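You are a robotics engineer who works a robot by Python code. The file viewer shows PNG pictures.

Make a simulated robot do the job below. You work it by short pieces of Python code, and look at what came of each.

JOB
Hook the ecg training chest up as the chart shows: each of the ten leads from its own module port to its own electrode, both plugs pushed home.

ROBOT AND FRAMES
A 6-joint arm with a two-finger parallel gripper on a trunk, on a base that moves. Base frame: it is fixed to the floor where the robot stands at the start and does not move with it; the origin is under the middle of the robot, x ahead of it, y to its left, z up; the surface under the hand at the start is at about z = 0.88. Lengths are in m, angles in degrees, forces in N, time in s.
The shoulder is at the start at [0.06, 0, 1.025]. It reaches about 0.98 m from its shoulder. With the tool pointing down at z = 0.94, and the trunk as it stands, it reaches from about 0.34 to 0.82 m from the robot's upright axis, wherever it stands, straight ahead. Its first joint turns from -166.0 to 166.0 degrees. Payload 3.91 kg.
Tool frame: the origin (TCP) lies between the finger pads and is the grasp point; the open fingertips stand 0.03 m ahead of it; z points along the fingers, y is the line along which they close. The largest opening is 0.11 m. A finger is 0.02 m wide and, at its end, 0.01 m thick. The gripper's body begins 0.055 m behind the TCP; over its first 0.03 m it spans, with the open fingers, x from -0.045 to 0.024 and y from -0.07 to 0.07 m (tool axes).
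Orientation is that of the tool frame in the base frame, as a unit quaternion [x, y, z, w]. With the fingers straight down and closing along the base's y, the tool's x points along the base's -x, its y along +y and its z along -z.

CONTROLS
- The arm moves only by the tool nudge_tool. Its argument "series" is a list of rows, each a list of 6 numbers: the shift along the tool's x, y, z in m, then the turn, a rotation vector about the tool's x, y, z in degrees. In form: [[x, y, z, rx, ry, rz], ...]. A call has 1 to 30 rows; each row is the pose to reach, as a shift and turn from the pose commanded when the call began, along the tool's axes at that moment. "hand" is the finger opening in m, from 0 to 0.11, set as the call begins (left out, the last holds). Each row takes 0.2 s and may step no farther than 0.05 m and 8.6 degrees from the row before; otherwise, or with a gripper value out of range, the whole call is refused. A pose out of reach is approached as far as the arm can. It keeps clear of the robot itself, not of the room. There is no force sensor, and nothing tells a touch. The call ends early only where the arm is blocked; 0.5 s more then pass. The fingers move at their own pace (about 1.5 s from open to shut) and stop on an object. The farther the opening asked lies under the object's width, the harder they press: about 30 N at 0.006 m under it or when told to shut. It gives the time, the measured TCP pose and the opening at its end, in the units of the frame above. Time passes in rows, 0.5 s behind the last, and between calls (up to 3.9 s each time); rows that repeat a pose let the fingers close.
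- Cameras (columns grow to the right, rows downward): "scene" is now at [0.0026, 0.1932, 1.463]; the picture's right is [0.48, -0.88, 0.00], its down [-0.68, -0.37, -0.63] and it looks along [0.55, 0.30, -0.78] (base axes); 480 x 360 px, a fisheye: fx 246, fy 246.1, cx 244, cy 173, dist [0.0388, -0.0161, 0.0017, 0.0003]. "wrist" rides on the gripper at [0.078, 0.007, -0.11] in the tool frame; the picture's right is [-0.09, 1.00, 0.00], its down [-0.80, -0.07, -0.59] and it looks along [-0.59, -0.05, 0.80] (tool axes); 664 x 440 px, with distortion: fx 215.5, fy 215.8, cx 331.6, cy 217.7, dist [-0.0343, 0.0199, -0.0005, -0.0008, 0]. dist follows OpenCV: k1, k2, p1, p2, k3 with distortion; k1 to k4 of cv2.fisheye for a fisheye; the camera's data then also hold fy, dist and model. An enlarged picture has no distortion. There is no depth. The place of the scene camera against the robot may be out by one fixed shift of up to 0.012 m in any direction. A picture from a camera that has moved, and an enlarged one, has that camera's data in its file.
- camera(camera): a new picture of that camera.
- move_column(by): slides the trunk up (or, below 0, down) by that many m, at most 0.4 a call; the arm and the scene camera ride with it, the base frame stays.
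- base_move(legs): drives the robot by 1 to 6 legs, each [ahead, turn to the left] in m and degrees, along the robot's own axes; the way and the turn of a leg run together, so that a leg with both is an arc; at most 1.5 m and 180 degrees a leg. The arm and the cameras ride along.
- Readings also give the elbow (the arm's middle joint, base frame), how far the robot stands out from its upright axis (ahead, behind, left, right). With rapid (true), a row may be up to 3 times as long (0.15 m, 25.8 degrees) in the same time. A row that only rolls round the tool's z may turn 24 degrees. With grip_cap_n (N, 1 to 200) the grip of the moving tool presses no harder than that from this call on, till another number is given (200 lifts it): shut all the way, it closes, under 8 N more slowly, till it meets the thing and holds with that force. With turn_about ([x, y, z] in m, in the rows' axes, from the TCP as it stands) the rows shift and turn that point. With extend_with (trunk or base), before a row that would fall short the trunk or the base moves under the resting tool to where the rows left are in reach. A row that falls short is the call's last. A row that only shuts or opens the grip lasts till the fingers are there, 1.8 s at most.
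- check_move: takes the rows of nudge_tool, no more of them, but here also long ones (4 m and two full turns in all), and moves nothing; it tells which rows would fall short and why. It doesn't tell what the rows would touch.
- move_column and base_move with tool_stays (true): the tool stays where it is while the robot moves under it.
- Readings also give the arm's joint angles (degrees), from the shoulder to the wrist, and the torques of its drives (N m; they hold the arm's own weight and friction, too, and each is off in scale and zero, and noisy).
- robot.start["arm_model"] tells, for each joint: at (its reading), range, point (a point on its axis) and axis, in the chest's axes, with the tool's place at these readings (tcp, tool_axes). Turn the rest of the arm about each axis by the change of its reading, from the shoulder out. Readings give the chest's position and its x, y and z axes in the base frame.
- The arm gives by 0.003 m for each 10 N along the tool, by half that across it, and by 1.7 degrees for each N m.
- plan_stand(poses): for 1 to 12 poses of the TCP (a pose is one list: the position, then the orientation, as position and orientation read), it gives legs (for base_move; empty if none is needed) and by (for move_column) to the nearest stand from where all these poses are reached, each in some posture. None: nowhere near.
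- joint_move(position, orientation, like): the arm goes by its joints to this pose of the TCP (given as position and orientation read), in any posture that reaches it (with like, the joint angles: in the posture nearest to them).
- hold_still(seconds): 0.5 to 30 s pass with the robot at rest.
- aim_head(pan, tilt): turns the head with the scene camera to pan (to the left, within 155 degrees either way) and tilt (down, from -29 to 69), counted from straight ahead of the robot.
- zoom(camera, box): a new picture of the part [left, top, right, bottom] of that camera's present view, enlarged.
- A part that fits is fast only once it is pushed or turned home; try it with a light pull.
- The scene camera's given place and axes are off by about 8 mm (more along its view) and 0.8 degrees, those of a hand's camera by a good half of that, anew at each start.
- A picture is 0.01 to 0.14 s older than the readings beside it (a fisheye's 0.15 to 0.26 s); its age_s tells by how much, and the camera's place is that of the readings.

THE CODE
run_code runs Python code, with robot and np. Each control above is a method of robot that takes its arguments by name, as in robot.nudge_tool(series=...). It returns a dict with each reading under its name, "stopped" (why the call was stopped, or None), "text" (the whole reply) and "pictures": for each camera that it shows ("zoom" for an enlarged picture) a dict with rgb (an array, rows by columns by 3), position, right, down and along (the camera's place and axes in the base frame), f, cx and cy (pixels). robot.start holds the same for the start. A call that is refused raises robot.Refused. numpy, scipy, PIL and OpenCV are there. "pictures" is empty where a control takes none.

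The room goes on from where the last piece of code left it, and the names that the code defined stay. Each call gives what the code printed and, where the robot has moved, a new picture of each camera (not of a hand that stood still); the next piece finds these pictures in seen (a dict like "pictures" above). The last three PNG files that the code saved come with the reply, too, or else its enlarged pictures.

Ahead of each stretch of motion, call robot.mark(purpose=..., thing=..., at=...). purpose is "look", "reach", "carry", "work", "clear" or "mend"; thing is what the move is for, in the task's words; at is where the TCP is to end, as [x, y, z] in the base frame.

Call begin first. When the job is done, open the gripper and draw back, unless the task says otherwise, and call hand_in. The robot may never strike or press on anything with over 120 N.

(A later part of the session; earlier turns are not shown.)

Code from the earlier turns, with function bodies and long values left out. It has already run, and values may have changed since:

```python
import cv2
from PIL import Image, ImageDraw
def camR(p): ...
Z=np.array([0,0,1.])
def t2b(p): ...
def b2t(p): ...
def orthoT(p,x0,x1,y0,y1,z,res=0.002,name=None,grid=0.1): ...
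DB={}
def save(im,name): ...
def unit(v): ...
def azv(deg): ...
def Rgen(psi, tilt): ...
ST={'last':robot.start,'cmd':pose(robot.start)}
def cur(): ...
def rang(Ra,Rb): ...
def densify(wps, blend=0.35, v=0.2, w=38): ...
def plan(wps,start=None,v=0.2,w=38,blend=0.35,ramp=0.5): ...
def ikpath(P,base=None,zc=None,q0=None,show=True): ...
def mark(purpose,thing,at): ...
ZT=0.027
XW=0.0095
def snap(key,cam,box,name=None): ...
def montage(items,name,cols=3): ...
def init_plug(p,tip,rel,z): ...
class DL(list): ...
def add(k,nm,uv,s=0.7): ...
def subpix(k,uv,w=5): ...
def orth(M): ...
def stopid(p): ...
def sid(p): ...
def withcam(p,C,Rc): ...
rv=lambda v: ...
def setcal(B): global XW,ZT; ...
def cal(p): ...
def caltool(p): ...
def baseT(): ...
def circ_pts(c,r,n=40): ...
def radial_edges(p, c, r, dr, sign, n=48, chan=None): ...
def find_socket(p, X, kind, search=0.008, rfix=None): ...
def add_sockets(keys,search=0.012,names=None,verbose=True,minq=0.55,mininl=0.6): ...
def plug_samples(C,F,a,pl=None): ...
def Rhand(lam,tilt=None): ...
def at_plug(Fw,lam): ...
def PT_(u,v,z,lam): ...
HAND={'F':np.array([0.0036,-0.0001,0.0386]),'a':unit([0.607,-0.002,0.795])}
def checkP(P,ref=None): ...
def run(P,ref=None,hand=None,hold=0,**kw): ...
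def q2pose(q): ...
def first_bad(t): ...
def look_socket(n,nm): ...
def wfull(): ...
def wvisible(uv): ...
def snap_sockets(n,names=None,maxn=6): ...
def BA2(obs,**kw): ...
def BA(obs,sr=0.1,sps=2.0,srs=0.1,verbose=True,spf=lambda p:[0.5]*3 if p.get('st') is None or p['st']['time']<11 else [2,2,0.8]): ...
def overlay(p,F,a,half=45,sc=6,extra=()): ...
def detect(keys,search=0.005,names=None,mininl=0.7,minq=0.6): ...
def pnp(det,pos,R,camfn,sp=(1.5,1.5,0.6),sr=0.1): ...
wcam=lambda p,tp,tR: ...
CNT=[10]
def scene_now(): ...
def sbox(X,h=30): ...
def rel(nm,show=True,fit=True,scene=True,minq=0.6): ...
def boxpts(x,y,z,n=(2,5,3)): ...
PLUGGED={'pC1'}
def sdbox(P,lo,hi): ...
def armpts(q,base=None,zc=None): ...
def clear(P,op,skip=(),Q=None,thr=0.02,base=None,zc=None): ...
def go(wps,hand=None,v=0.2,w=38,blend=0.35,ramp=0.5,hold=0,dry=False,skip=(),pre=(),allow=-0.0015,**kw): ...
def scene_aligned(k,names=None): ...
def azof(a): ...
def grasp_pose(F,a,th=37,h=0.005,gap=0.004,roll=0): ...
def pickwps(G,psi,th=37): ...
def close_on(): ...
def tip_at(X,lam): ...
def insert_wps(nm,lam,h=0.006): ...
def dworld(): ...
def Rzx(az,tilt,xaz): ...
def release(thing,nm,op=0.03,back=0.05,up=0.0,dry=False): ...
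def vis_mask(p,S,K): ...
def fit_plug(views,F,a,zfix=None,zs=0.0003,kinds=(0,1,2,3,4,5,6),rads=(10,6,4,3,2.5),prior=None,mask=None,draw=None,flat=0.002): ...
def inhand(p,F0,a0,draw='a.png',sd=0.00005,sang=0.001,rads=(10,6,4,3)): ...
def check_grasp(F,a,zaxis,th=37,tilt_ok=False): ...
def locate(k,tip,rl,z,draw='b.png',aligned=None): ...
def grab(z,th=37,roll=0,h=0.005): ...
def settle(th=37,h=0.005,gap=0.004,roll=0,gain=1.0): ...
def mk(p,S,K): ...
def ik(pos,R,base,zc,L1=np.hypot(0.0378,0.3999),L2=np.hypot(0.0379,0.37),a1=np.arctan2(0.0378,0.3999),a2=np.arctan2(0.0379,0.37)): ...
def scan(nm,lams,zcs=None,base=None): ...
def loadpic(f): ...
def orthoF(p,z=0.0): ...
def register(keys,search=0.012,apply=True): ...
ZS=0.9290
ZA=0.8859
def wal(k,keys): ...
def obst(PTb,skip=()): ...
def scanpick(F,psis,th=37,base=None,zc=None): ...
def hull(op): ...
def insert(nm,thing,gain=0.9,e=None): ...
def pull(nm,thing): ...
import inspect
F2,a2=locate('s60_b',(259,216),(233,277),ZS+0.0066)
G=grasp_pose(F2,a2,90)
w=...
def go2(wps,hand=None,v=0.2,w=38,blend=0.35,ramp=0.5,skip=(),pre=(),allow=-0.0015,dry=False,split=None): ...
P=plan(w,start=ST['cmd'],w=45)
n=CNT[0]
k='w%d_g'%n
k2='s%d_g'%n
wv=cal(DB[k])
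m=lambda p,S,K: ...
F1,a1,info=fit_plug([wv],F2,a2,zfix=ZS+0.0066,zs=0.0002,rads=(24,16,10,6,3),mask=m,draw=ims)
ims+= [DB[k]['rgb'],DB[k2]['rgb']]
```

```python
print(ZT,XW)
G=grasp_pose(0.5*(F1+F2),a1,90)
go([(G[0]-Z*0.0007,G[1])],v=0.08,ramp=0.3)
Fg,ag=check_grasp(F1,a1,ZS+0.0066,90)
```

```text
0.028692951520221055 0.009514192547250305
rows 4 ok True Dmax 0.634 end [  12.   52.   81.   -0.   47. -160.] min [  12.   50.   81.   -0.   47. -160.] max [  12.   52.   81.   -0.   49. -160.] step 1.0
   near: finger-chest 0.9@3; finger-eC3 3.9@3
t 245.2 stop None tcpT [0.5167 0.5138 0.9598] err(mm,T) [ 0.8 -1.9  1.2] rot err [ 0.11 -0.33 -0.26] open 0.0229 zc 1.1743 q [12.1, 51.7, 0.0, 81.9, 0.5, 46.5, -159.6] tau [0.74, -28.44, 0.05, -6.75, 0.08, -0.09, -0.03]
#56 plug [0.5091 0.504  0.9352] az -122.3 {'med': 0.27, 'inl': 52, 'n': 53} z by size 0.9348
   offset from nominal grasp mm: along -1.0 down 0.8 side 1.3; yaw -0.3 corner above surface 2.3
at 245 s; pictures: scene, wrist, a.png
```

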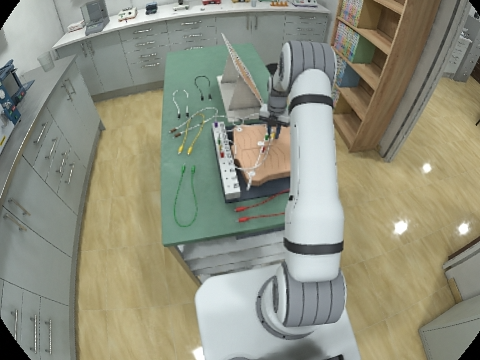

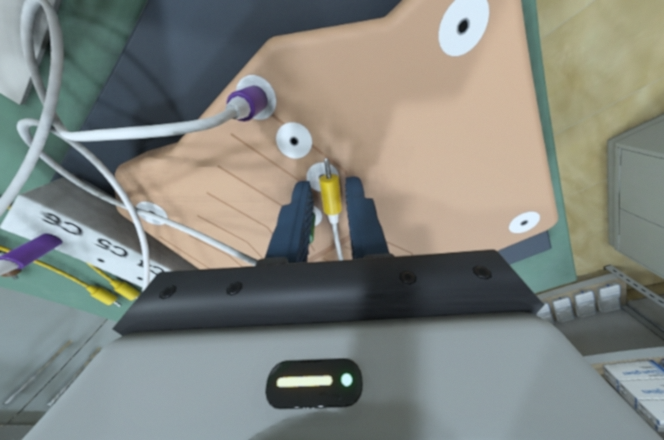

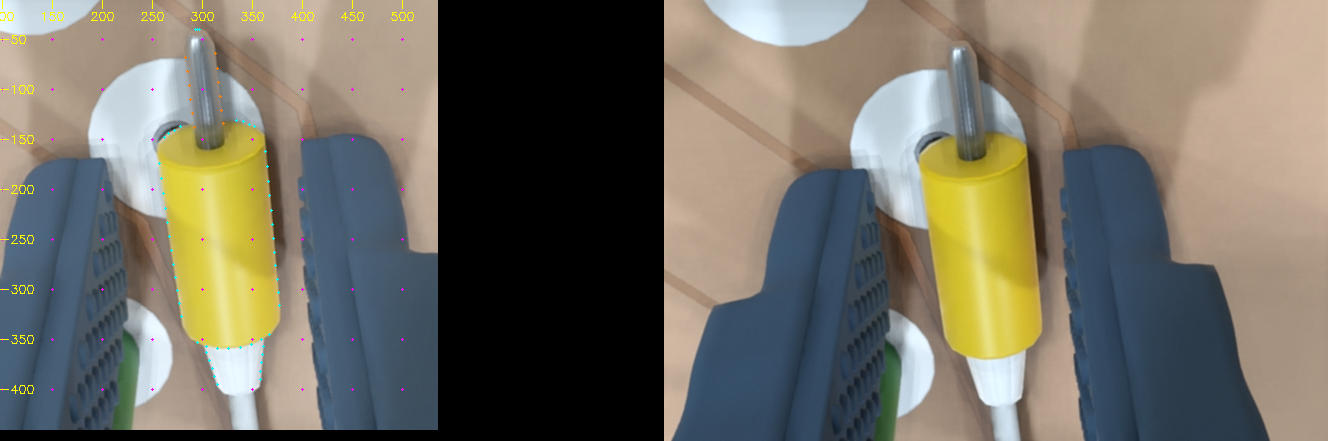

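```python
close_on()
pc,Rc_=ST['cmd']; Fnew=t2b([0.468,0.520,ST['g']['F'][2]]); d=Fnew-ST['g']['F']; d[2]=0
mark('carry','C2 free plug, to open space for a slanted regrip',pc+d)
go([(pc+Z*0.005+d*0.15,Rc_),(pc+Z*0.005+d*0.85,Rc_),(pc+d-Z*0.0005,Rc_)],v=0.08,ramp=0.3)
tp,tR=cur(); Fe=tp+tR@HAND['F']; ae=tR@HAND['a']; ae[2]=0; ae=unit(ae); print(b2t(Fe),azof(ae)); Fe[2]=ZS+0.0058
w=[]
for th,up in [(80,0.003),(70,0.004),(60,0.004),(50,0.004),(40,0.003),(37,-0.0003)]:
    g=grasp_pose(Fe,ae,th); w.append((g[0]+Z*up,g[1]))
mark('reach','C2 free plug, slanted grip',w[-1][0])
print(go(w,hand=0.028,pre=[ST['cmd']]*3,w=22,dry=True))
```

```text
t 246.0 stop None tcpT [0.5168 0.5134 0.9605] err(mm,T) [ 0.8 -2.2  1.9] rot err [ 0.11 -0.33 -0.26] open 0.0114 zc 1.1743 q [12.1, 51.7, 0.0, 81.8, 0.5, 46.6, -159.6] tau [0.51, -28.27, 0.03, -6.76, 0.1, -0.06, -0.03]
in hand [ 0.0126 -0.0001  0.0249] [ 1.      0.0014 -0.0047] {'med': 0.47, 'inl': 23, 'n': 31} along -0.9 down 1.2 finger low corner above face 3.1
rows 5 ok True Dmax 0.633 end [  16.   51.   83.   -0.   46. -164.] min [  12.   51.   81.   -0.   46. -164.] max [  16.   52.   83.   -0.   47. -160.] step 1.2
   near: finger-chest 0.4@4; finger-eC3 4.4@0
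t 247.3 stop None tcpT [0.4759 0.5316 0.96  ] err(mm,T) [ 1.  -0.1  1.9] rot err [ 0.04 -0.47 -0.26] open 0.0114 zc 1.1737 q [16.1, 50.8, 0.0, 83.7, 0.6, 45.7, -163.7] tau [1.95, -25.58, -0.04, -6.38, -0.13, -0.18, -0.1]
[0.4694 0.5209 0.9351] -122.67009061036244
rows 18 ok True Dmax 0.628 end [   9.   46.  117. -149.   39.  -10.] min [   9.   43.   83. -149.   10. -164.] max [ 16.  51. 117.  -0.  46. -10.] step 34.8
   near: finger-chest 0.4@0; body-eC1 5.0@17; block-chest 18.7@17
True
at 247 s; pictures: scene, wrist, a.png
```

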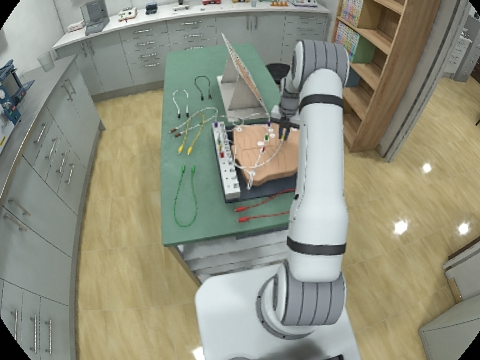

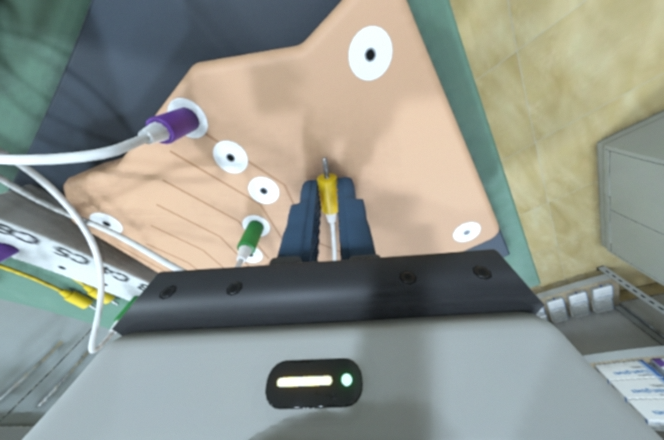

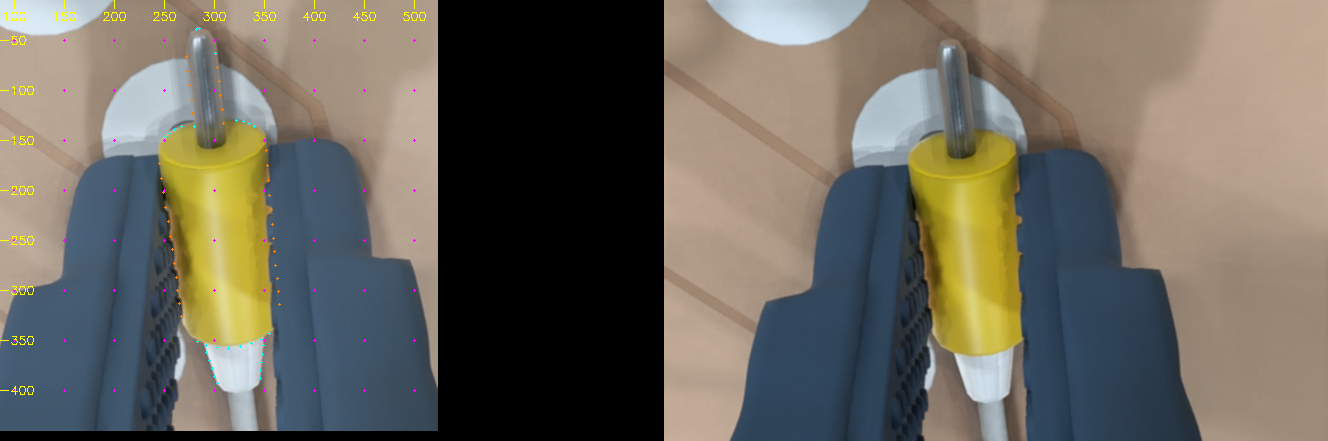

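```python
from scipy.spatial.transform import Slerp
def plan_j(wps,start=None,v=0.2,w=38,wq=70,blend=0.35,ramp=0.5):
    start=start or ST['cmd']; D,c,lerp=densify([start]+[(np.array(p,float),R) for p,R in wps],blend,v,w)
    n=max(8,int(np.ceil(c[-1]/0.04))); S=np.linspace(0,c[-1],n+1); E=[]
    for sk in S:
        j=min(np.searchsorted(c,sk,side='right')-1,len(D)-2); E.append(lerp(D[j],D[j+1],min(1,(sk-c[j])/(c[j+1]-c[j]))))
    ok,Q=ikpath(E,show=False); dq=np.nan_to_num(np.abs(np.diff(Q,axis=0)).max(1)); cc=np.r_[0,np.cumsum(np.maximum(np.diff(S),dq/wq))]
    T=cc[-1]; ramp=min(ramp,max(T,1e-3)); m=max(1,int(np.ceil((T+ramp)/0.2))); tt=np.linspace(0,1,2001); TT=m*0.2
    vel=np.minimum(1,np.minimum(tt,1-tt)*TT/ramp); s=np.cumsum(vel); s=(s-s[0])/(s[-1]-s[0])*T; P=[]
    for k in range(1,m+1):
        sk=np.interp(np.interp(k/m,tt,s),cc,S); j=min(np.searchsorted(c,sk,side='right')-1,len(D)-2); P.append(lerp(D[j],D[j+1],min(1,(sk-c[j])/(c[j+1]-c[j]))))
    return P
def gj(wps,hand=None,v=0.2,w=38,wq=70,blend=0.35,ramp=0.5,skip=(),pre=(),allow=-0.0015,dry=False,**kw):
    pre=list(pre); P=pre+plan_j(wps,start=pre[-1] if pre else ST['cmd'],v=v,w=w,wq=wq,blend=blend,ramp=ramp)
    ok,Q=ikpath(P); W_=clear(P,hand if hand else ST['last']['opening'],skip,Q); hit=[k for k,(m,i) in W_.items() if m<allow]
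    chunks=[]; ref=ST['cmd']; nch=int(np.ceil(len(P)/30))
    while True:
        sz=int(np.ceil(len(P)/nch)); chunks=[P[i:i+sz] for i in range(0,len(P),sz)]; refs=[ST['cmd']]+[c[-1] for c in chunks[:-1]]
        if all(max(rang(r[1],x[1]) for x in c)<172 for r,c in zip(refs,chunks)): break
        nch+=1
    if max(rang(ST['cmd'][1],x[1]) for x in P)<172: ok2,t=checkP(P)
    else: ok2,t=checkP(chunks[0])
    if not ok2: print(t)
    if dry: return ok and ok2 and not hit
    if not ok or not ok2 or hit: raise Exception('path not ok')
    for j,ch in enumerate(chunks):
        if j:
            ok2,t=checkP(ch)
            if not ok2: print(t); raise Exception('chunk %d not ok'%j)
        r=run(ch,hand=hand if j==0 else None,**kw)
    return r
gj(w,hand=0.028,pre=[ST['cmd']]*3,w=25,wq=65)
Fg,ag=check_grasp(Fe,ae,ZS+0.0058,37)
```

```text
rows 21 ok True Dmax 0.628 end [   9.   46.  117. -149.   39.  -10.] min [   9.   43.   83. -149.   10. -164.] max [ 16.  51. 117.  -0.  46. -10.] step 12.9
   near: finger-chest 0.4@0; body-eC1 5.0@20; block-chest 18.7@20
t 252.3 stop None tcpT [0.4881 0.5479 0.955 ] err(mm,T) [ 1.1 -0.5  0.6] rot err [-0.01 -0.22  0.02] open 0.0277 zc 1.1737 q [9.0, 46.1, 0.0, 118.1, -148.9, 38.8, -10.0] tau [0.49, -23.96, -0.04, -4.09, 0.06, 0.91, -0.1]
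#58 plug [0.4677 0.5223 0.9347] az -128.7 {'med': 0.49, 'inl': 53, 'n': 53} z by size 0.9346
   offset from nominal grasp mm: along 0.0 down 0.3 side 3.5; yaw 6.0 corner above surface 1.8
at 252 s; pictures: scene, wrist, a.png
```

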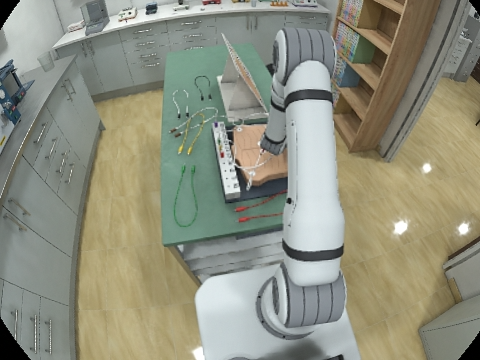

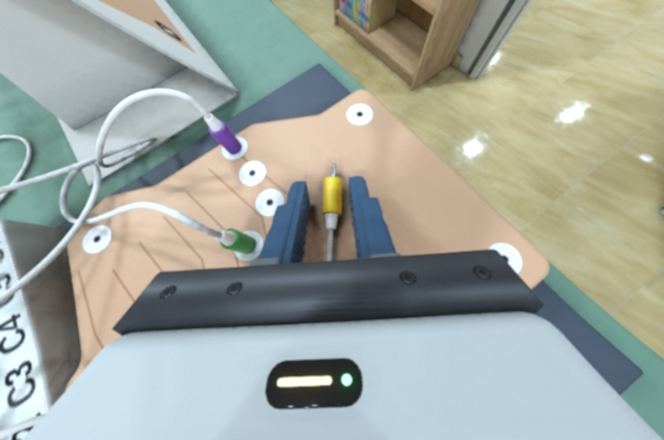

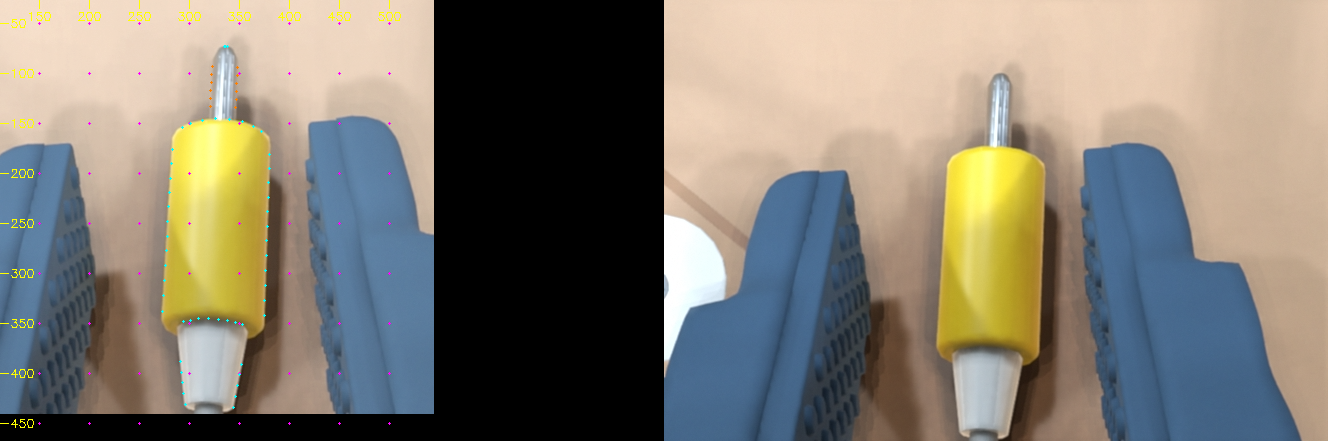

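```python
grab(ZS+0.0058,37)
tp,tR=cur(); F0=b2t(tp+tR@HAND['F']); print(F0)
def Pl(u,v,z,psi,pitch):
    # held plug's face at (u,v,z); pin toward psi, pitched down by pitch (0 level, 90 straight down)
    a=HAND['a']; d=unit(np.cross(a,[0,1,0])); d=d*np.sign(-d[0]); Tt=np.stack([a,d,np.cross(a,d)],1); t=np.radians(pitch)
    aw=azv(psi)*np.cos(t)-Z*np.sin(t); dw=-azv(psi)*np.sin(t)-Z*np.cos(t); R=np.stack([aw,dw,np.cross(aw,dw)],1)@Tt.T
    return (t2b([u,v,z])-R@HAND['F'],R)
w=[Pl(F0[0],F0[1],F0[2]+0.04,-130,3),Pl(0.47,0.53,1.02,-160,40),Pl(0.51,0.54,1.04,165,80),Pl(0.56,0.541,1.02,148,90)]+insert_wps('eC2',148)
gj(w,dry=True)
```

```text
t 253.5 stop None tcpT [0.4858 0.5488 0.9552] err(mm,T) [-1.2  0.6  1.2] rot err [-0.03 -0.21  0.2 ] open 0.0277 zc 1.1737 q [7.3, 46.5, 0.0, 116.7, -139.0, 39.2, -13.5] tau [0.54, -24.32, 0.02, -4.12, 0.01, 0.81, -0.07]
#59 plug [0.4658 0.523  0.935 ] az -128.8 {'med': 0.49, 'inl': 53, 'n': 53} z by size 0.9351
   offset from nominal grasp mm: along 0.1 down 0.3 side -0.4; yaw 0.4 corner above surface 1.7
t 254.3 stop None tcpT [0.486  0.5485 0.9548] err(mm,T) [-1.   0.3  0.8] rot err [ 0.05 -0.29 -0.26] open 0.0117 zc 1.1737 q [7.1, 46.6, 0.0, 116.5, -138.1, 39.2, -13.8] tau [0.69, -24.08, -0.05, -4.35, -0.13, 0.91, -0.03]
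in hand [ 0.0039 -0.0001  0.0383] [ 0.6039 -0.0003  0.7971] {'med': 0.76, 'inl': 22, 'n': 34} along 0.3 down 0.1 finger low corner above face 4.3
[0.4655 0.5228 0.9347]
rows 24 ok True Dmax 0.625 end [  21.   46.  100.   59.   44. -126.] min [   7.   38.   84. -137.   23. -126.] max [ 23.  46. 116.  59.  61. -16.] step 13.5
   near: finger-eC1 5.9@23; finger-eC3 7.0@23; finger-chest 7.7@0; body-eC1 15.0@0; block-eC1 19.4@0
at 254 s; pictures: scene, wrist, a.png, c.png
```

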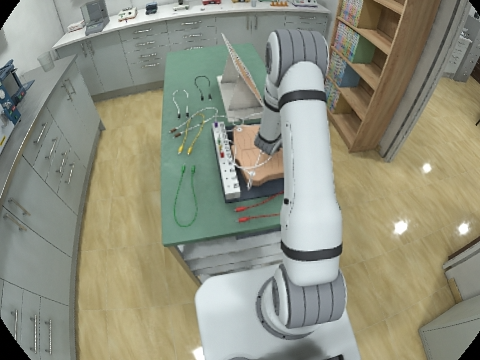

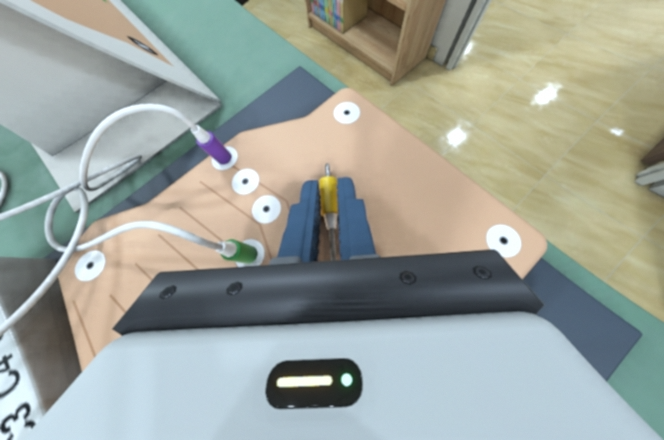

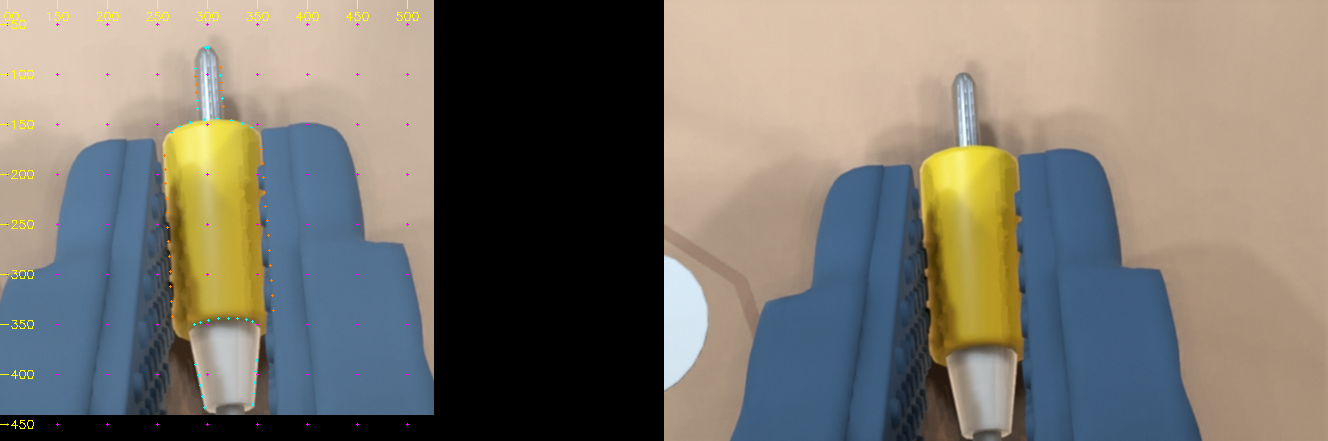

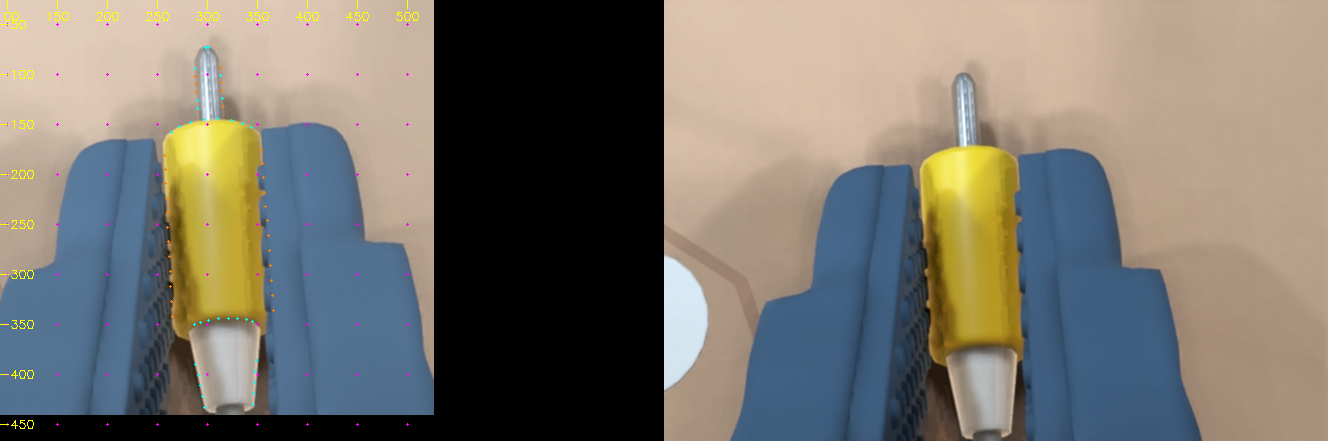

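```python
mark('carry','C2 plug to electrode C2',w[-1][0])
gj(w)
rel('eC2')
```

```text
rows 24 ok True Dmax 0.625 end [  21.   46.  100.   59.   44. -126.] min [   7.   38.   84. -137.   23. -126.] max [ 23.  46. 116.  59.  61. -16.] step 13.5
   near: finger-eC1 5.9@23; finger-eC3 7.0@23; finger-chest 7.7@0; body-eC1 15.0@0; block-eC1 19.4@0
t 259.7 stop None tcpT [0.5561 0.5516 0.9826] err(mm,T) [ 0.3 -0.3  1.1] rot err [ 0.07 -0.13  0.37] open 0.0116 zc 1.1737 q [20.9, 45.2, 0.0, 100.4, 59.1, 43.8, -126.4] tau [0.18, -25.86, -0.05, -6.01, 0.39, 0.46, -0.01]
#61 pnp ['eC2', 'eC4', 'eC5', 'pR', 'eR'] corr [-0.86  0.27  0.13] sd [0.13 0.12 0.1 ] res max 0.4 | inhand d [0.05 0.02 0.07] [ 0.    -0.002 -0.   ] {'med': 0.54, 'inl': 26, 'n': 41}
   TIP-HOLE mm [-0.43  0.09  7.22] axis tilt [ 0.07 -0.01]
at 260 s; pictures: scene, wrist, a.png
```

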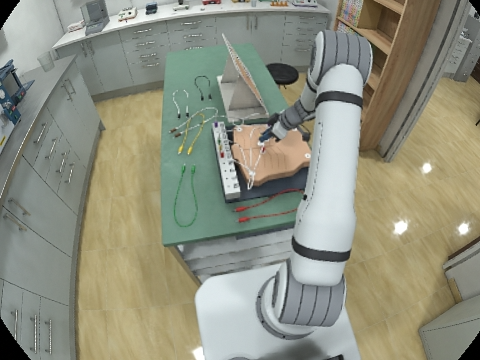

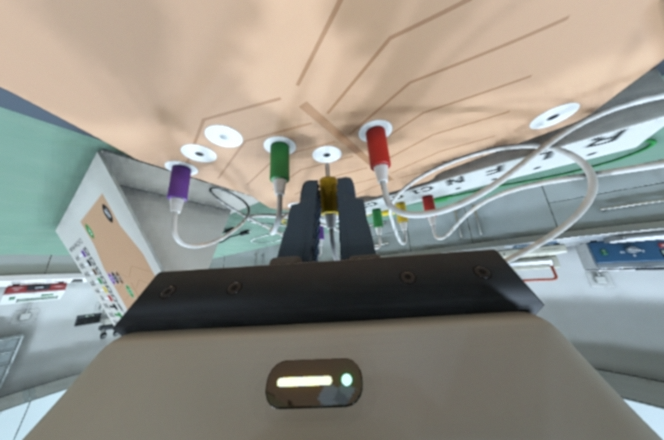

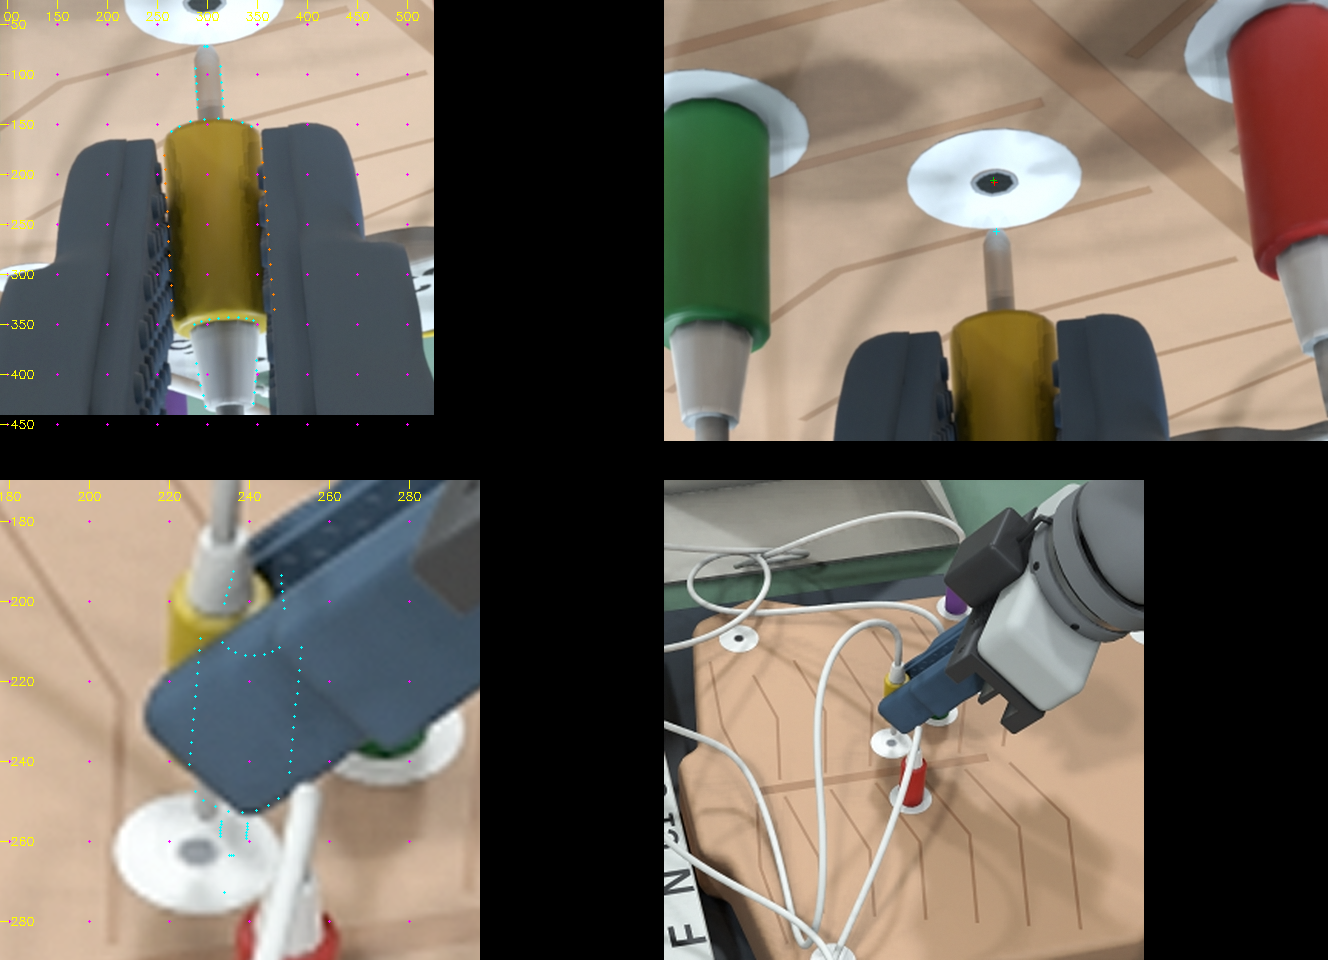

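```python
insert('eC2','C2 plug in electrode C2',gain=0.7)
```

```text
t 261.4 stop None tcpT [0.5581 0.5507 0.9692] err(mm,T) [ 2.  -1.2  2. ] rot err [-0.01 -0.37  0.26] open 0.0116 zc 1.1737 q [21.0, 46.8, 0.0, 100.1, 60.6, 43.4, -128.3] tau [1.66, -24.33, 0.1, -5.16, 0.03, -0.34, -0.02]
   depth after first feed 6.2 mm
t 262.5 stop None tcpT [0.556  0.553  0.9608] err(mm,T) [-0.1  1.1  6.5] rot err [-0.32 -0.5   0.18] open 0.0116 zc 1.1753 q [21.0, 47.8, 0.0, 99.9, 61.8, 43.1, -129.8] tau [1.97, -17.96, 0.05, -3.41, -0.4, -1.03, -0.09]
#62 pnp ['eC4', 'eC5', 'pR', 'eR', 'pF', 'pN'] corr [-0.56 -0.74  0.49] sd [0.14 0.19 0.12] res max 0.4 | inhand d [-0.06  0.03 -0.09] [ 0. -0. -0.] {'med': 0.53, 'inl': 24, 'n': 29}
   TIP-HOLE mm [  0.07   0.09 -13.83] axis tilt [ 0.52 -0.35]
   seated depth corrected -13.83
t 263.4 stop None tcpT [0.5563 0.5526 0.9612] err(mm,T) [ 0.2  0.7 -1. ] rot err [ 0.3  -0.    0.29] open 0.0116 zc 1.1736 q [20.8, 47.4, 0.0, 100.1, 60.8, 42.7, -128.7] tau [0.16, -28.8, -0.01, -6.75, 0.74, 0.65, 0.0]
#63 pnp ['eC4', 'eC5', 'pR', 'eR', 'pF', 'pN'] corr [-0.48 -0.97  0.36] sd [0.14 0.18 0.12] res max 0.3 | inhand d [0.03 0.03 0.03] [ 0.  0. -0.] {'med': 0.7, 'inl': 15, 'n': 26}
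   TIP-HOLE mm [  0.04   0.03 -13.98] axis tilt [0.01 0.26]
   PULL: rose -0.14 mm
at 263 s; pictures: scene, wrist, a.png
```

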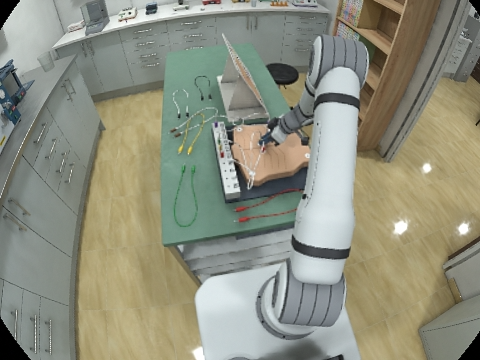

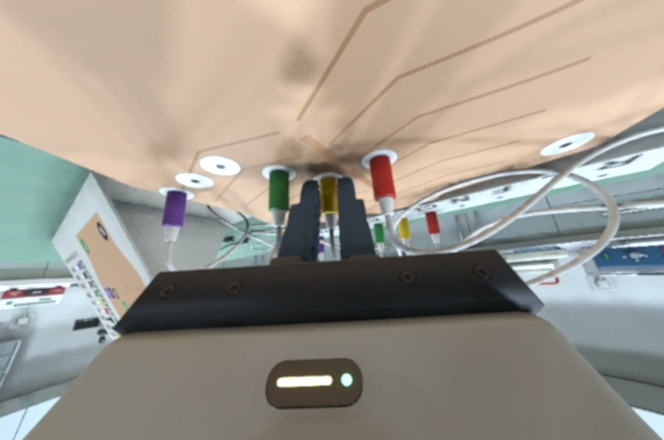

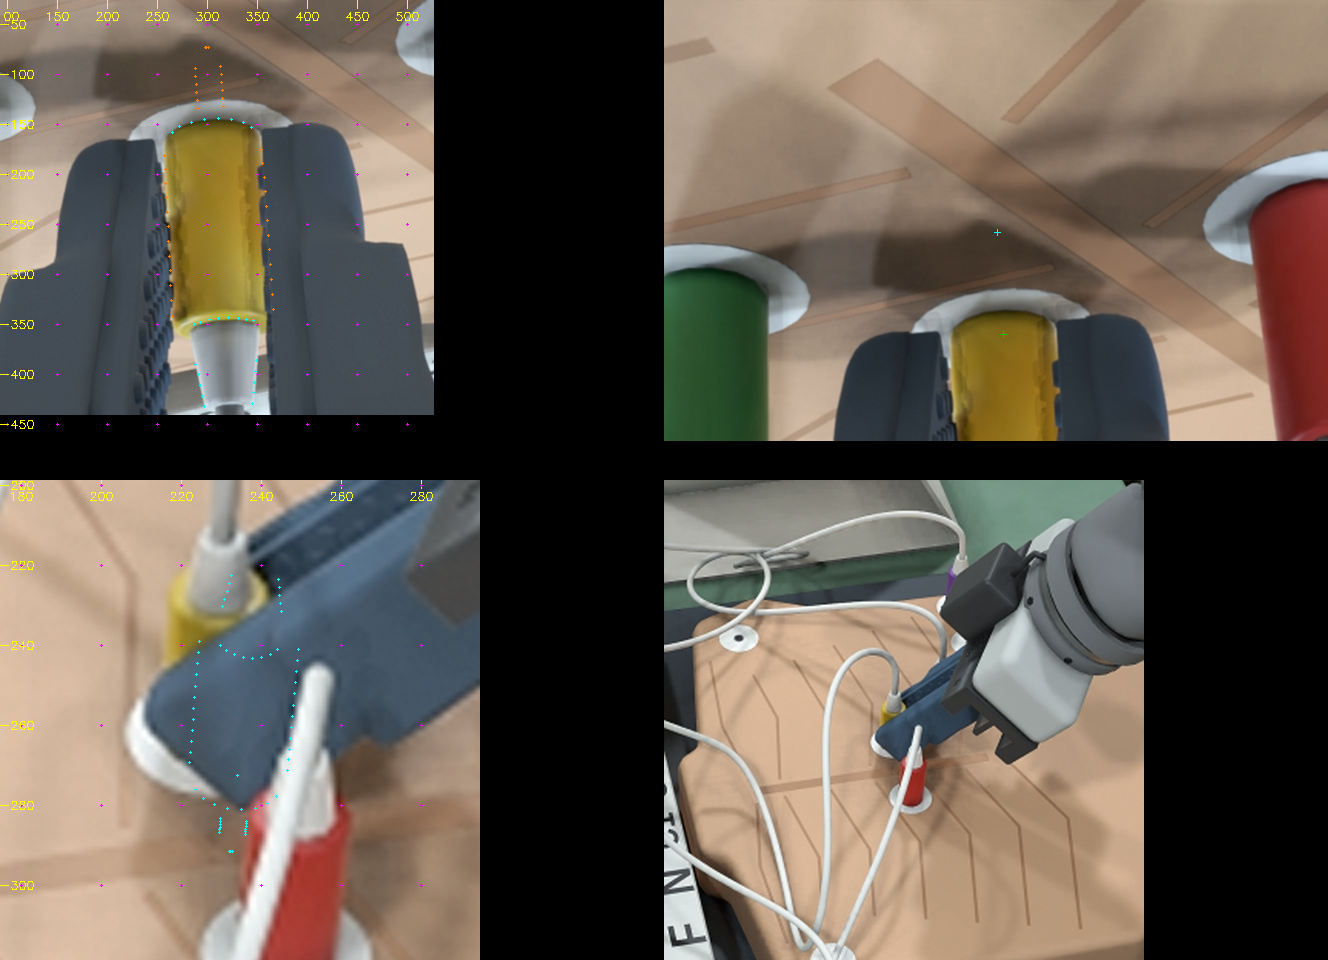

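```python
snap('s64_w','scene',[160,80,330,250],'b0.png')
snap('s64_f','scene',sbox(t2b([0.857,0.57,0.886]),25),'b1.png')
snap('s64_r','scene',sbox(t2b([0.68,0.81,0.886]),30),'b2.png')
snap('s64_l','scene',sbox(t2b([0.66,0.65,0.95]),45),'b3.png')
up=lambda k:cv2.resize(DB[k]['rgb'],None,fx=1.6,fy=1.6,interpolation=cv2.INTER_CUBIC)
montage([up('s64_w'),up('s64_l')],'a.png',2); montage([DB['s64_f']['rgb'],DB['s64_r']['rgb']],'b.png',2)
s=scene_now(); o=orthoT(s,0.35,1.0,0.05,0.9,0.886,res=0.001,name='c.png')
```

```text
at 263 s; pictures: a.png, b.png, c.png
```

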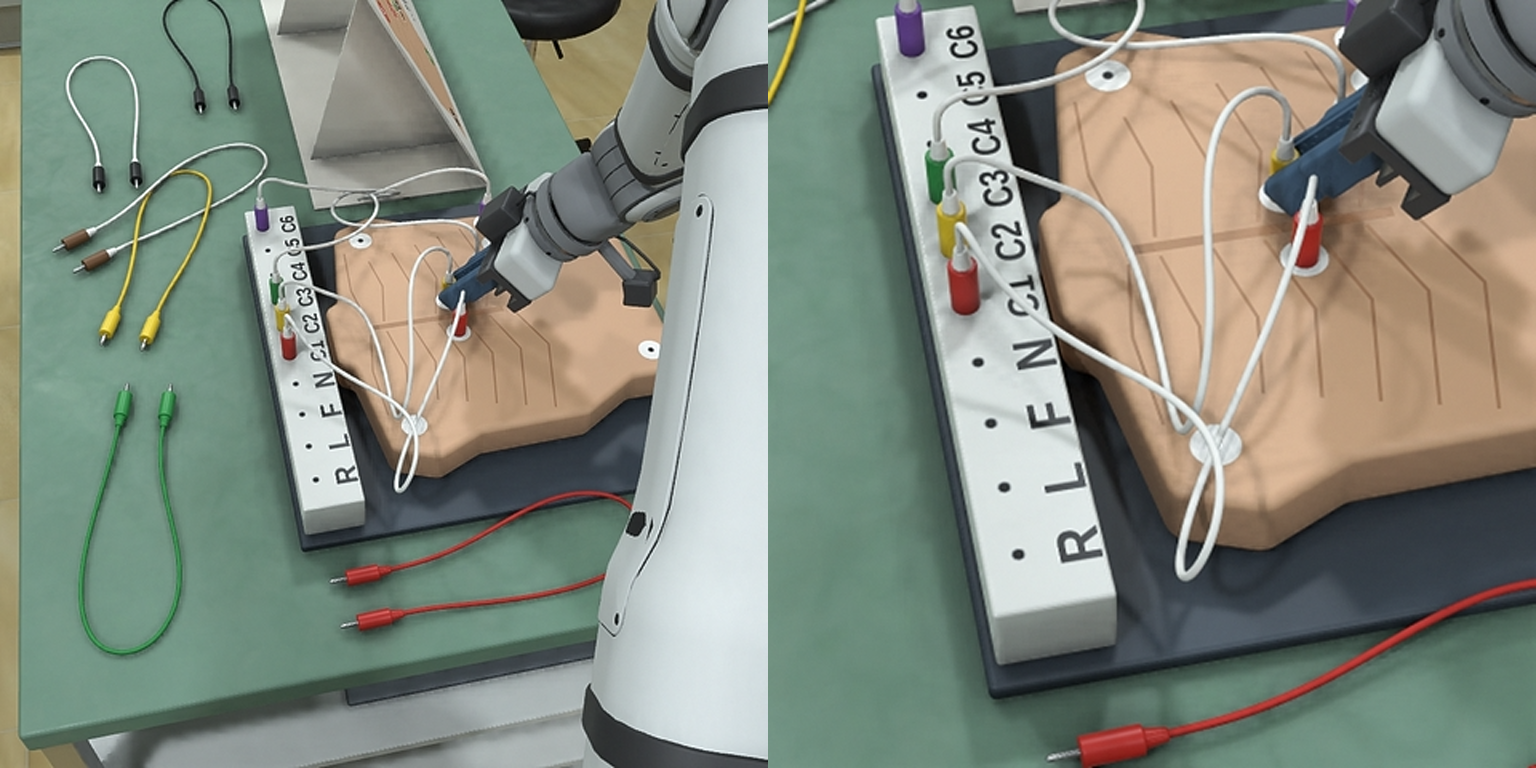

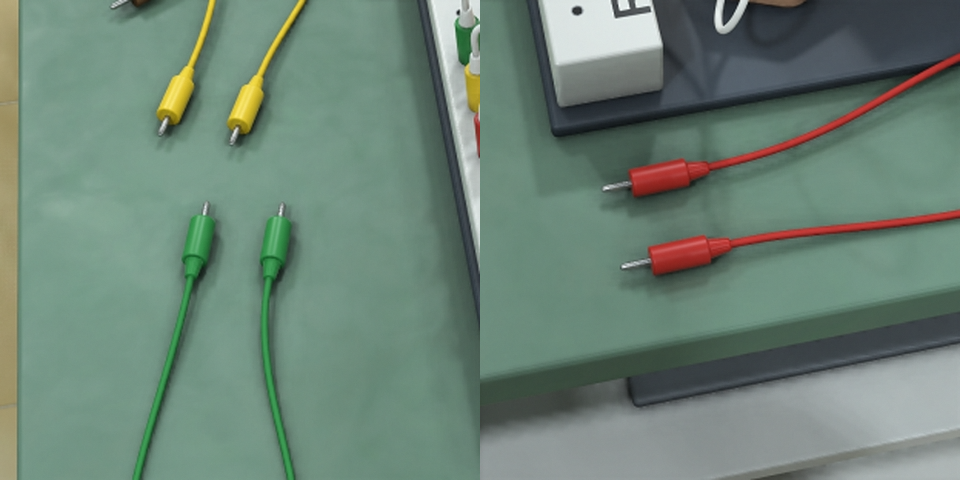

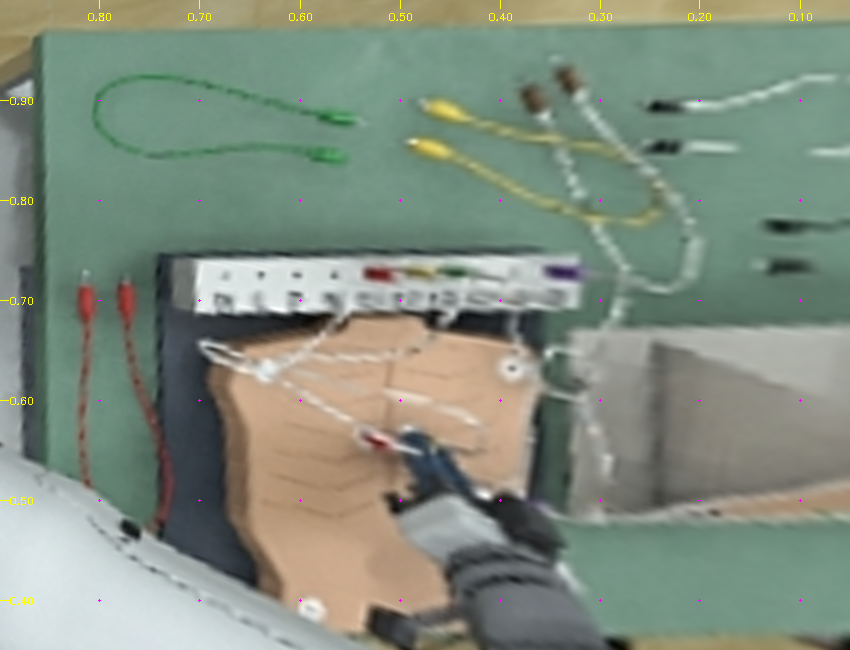

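```python
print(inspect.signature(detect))
def scene_corr(keys,search=0.008):
    ds=[d for d in detect(keys,search=search,mininl=0.6) if d[1] not in PLUGGED]; s=cal(DB[keys[0]])
    C,Rc,xs,sd,res=pnp(ds,s['position'],camR(s),withcam,sp=(4,4,4)); print([d[1] for d in ds],xs.round(2),'res',np.abs(res).max().round(1))
    return lambda k:withcam(cal(DB[k]),C,Rc)
snap('s64_m','scene',sbox(t2b([0.727,0.665,ZS]),25)); snap('s64_n','scene',sbox(t2b([0.69,0.45,ZS]),25))
SC=scene_corr(['s64_m','s64_n'])
Ro,ao=locate('s64_r',(141,266),(250,244),ZA,aligned=SC('s64_r'),draw='b0.png')
Ri,ai=locate('s64_r',(123,188),(229,166),ZA,aligned=SC('s64_r'),draw='b1.png')
Ff,af=locate('s64_f',(207,201),(190,277),ZA,aligned=SC('s64_f'),draw='b2.png')
Fn,an=locate('s64_f',(282,203),(269,280),ZA,aligned=SC('s64_f'),draw='b3.png')
montage([np.array(Image.open('b%d.png'%i).convert('RGB')) for i in range(4)],'a.png',2)
scanpick(Ro,[azof(ao)]); scanpick(Ri,[azof(ai)]); scan('pR',[0,20,45]); scan('eR',[90,120,150,180])
```

```text
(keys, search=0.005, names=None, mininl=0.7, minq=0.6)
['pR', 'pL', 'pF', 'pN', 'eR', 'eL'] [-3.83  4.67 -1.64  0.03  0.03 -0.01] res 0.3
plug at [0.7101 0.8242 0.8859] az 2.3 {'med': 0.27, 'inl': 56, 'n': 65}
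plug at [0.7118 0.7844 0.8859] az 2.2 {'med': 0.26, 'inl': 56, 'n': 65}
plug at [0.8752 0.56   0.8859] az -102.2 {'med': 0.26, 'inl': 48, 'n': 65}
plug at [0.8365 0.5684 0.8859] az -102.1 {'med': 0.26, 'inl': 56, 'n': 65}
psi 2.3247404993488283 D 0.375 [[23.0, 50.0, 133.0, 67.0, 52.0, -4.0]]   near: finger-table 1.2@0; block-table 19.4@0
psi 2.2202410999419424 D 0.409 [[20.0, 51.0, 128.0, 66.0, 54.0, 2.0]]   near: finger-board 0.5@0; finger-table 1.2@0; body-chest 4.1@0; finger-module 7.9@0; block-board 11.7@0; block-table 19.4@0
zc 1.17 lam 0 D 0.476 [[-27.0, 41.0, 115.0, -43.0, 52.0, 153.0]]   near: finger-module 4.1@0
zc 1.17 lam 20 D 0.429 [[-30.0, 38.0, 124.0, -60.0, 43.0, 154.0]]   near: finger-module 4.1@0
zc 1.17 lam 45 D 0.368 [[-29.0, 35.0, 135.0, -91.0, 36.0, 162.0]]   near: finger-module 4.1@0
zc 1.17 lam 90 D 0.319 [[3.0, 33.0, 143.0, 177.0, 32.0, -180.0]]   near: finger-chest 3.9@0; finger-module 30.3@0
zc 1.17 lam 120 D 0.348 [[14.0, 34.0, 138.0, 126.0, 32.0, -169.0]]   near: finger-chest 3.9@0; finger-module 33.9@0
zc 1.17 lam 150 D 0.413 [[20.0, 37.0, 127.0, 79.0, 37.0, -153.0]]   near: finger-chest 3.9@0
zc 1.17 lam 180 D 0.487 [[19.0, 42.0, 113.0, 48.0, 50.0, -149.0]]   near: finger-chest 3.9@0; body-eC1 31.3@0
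at 263 s; pictures: b2.png, b3.png, a.png
```

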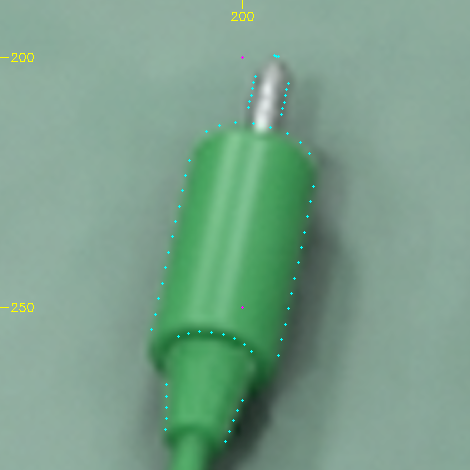

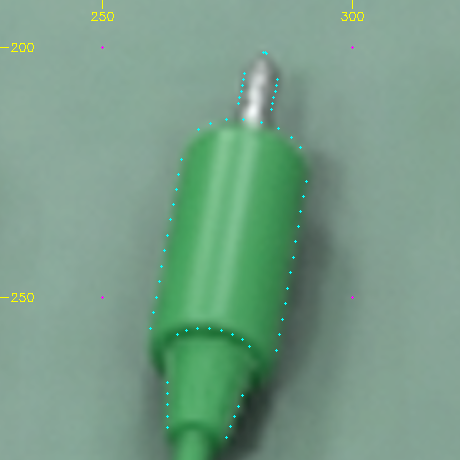

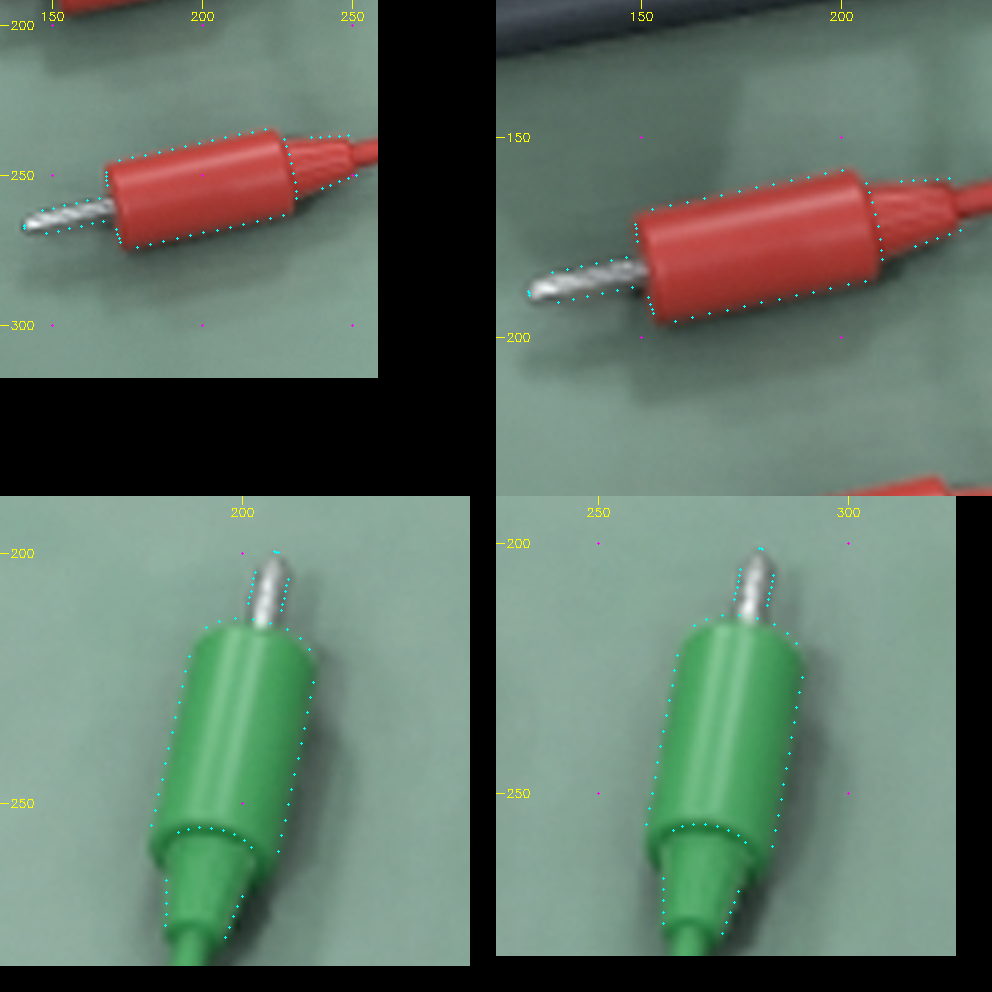

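```python
snap('w64_l','wrist',[370,60,664,255],'b0.png')
def gridim(p,sc=2,ticks=40):
    im=cv2.resize(p['rgb'],None,fx=sc,fy=sc,interpolation=cv2.INTER_CUBIC).copy(); H,W=p['rgb'].shape[:2]
    for x in range(0,W,ticks):
        cv2.putText(im,str(x),(x*sc-10,12),0,0.45,(255,255,0),1)
        for y in range(0,H,ticks): cv2.circle(im,(x*sc,y*sc),2,(255,0,255),-1)
    for y in range(0,H,ticks): cv2.putText(im,str(y),(2,y*sc+4),0,0.45,(255,255,0),1)
    return im
save(gridim(DB['w64_l']),'a.png'); save(gridim(DB['s64_l']),'b.png')
```

```text
at 263 s; pictures: b0.png, a.png, b.png
```

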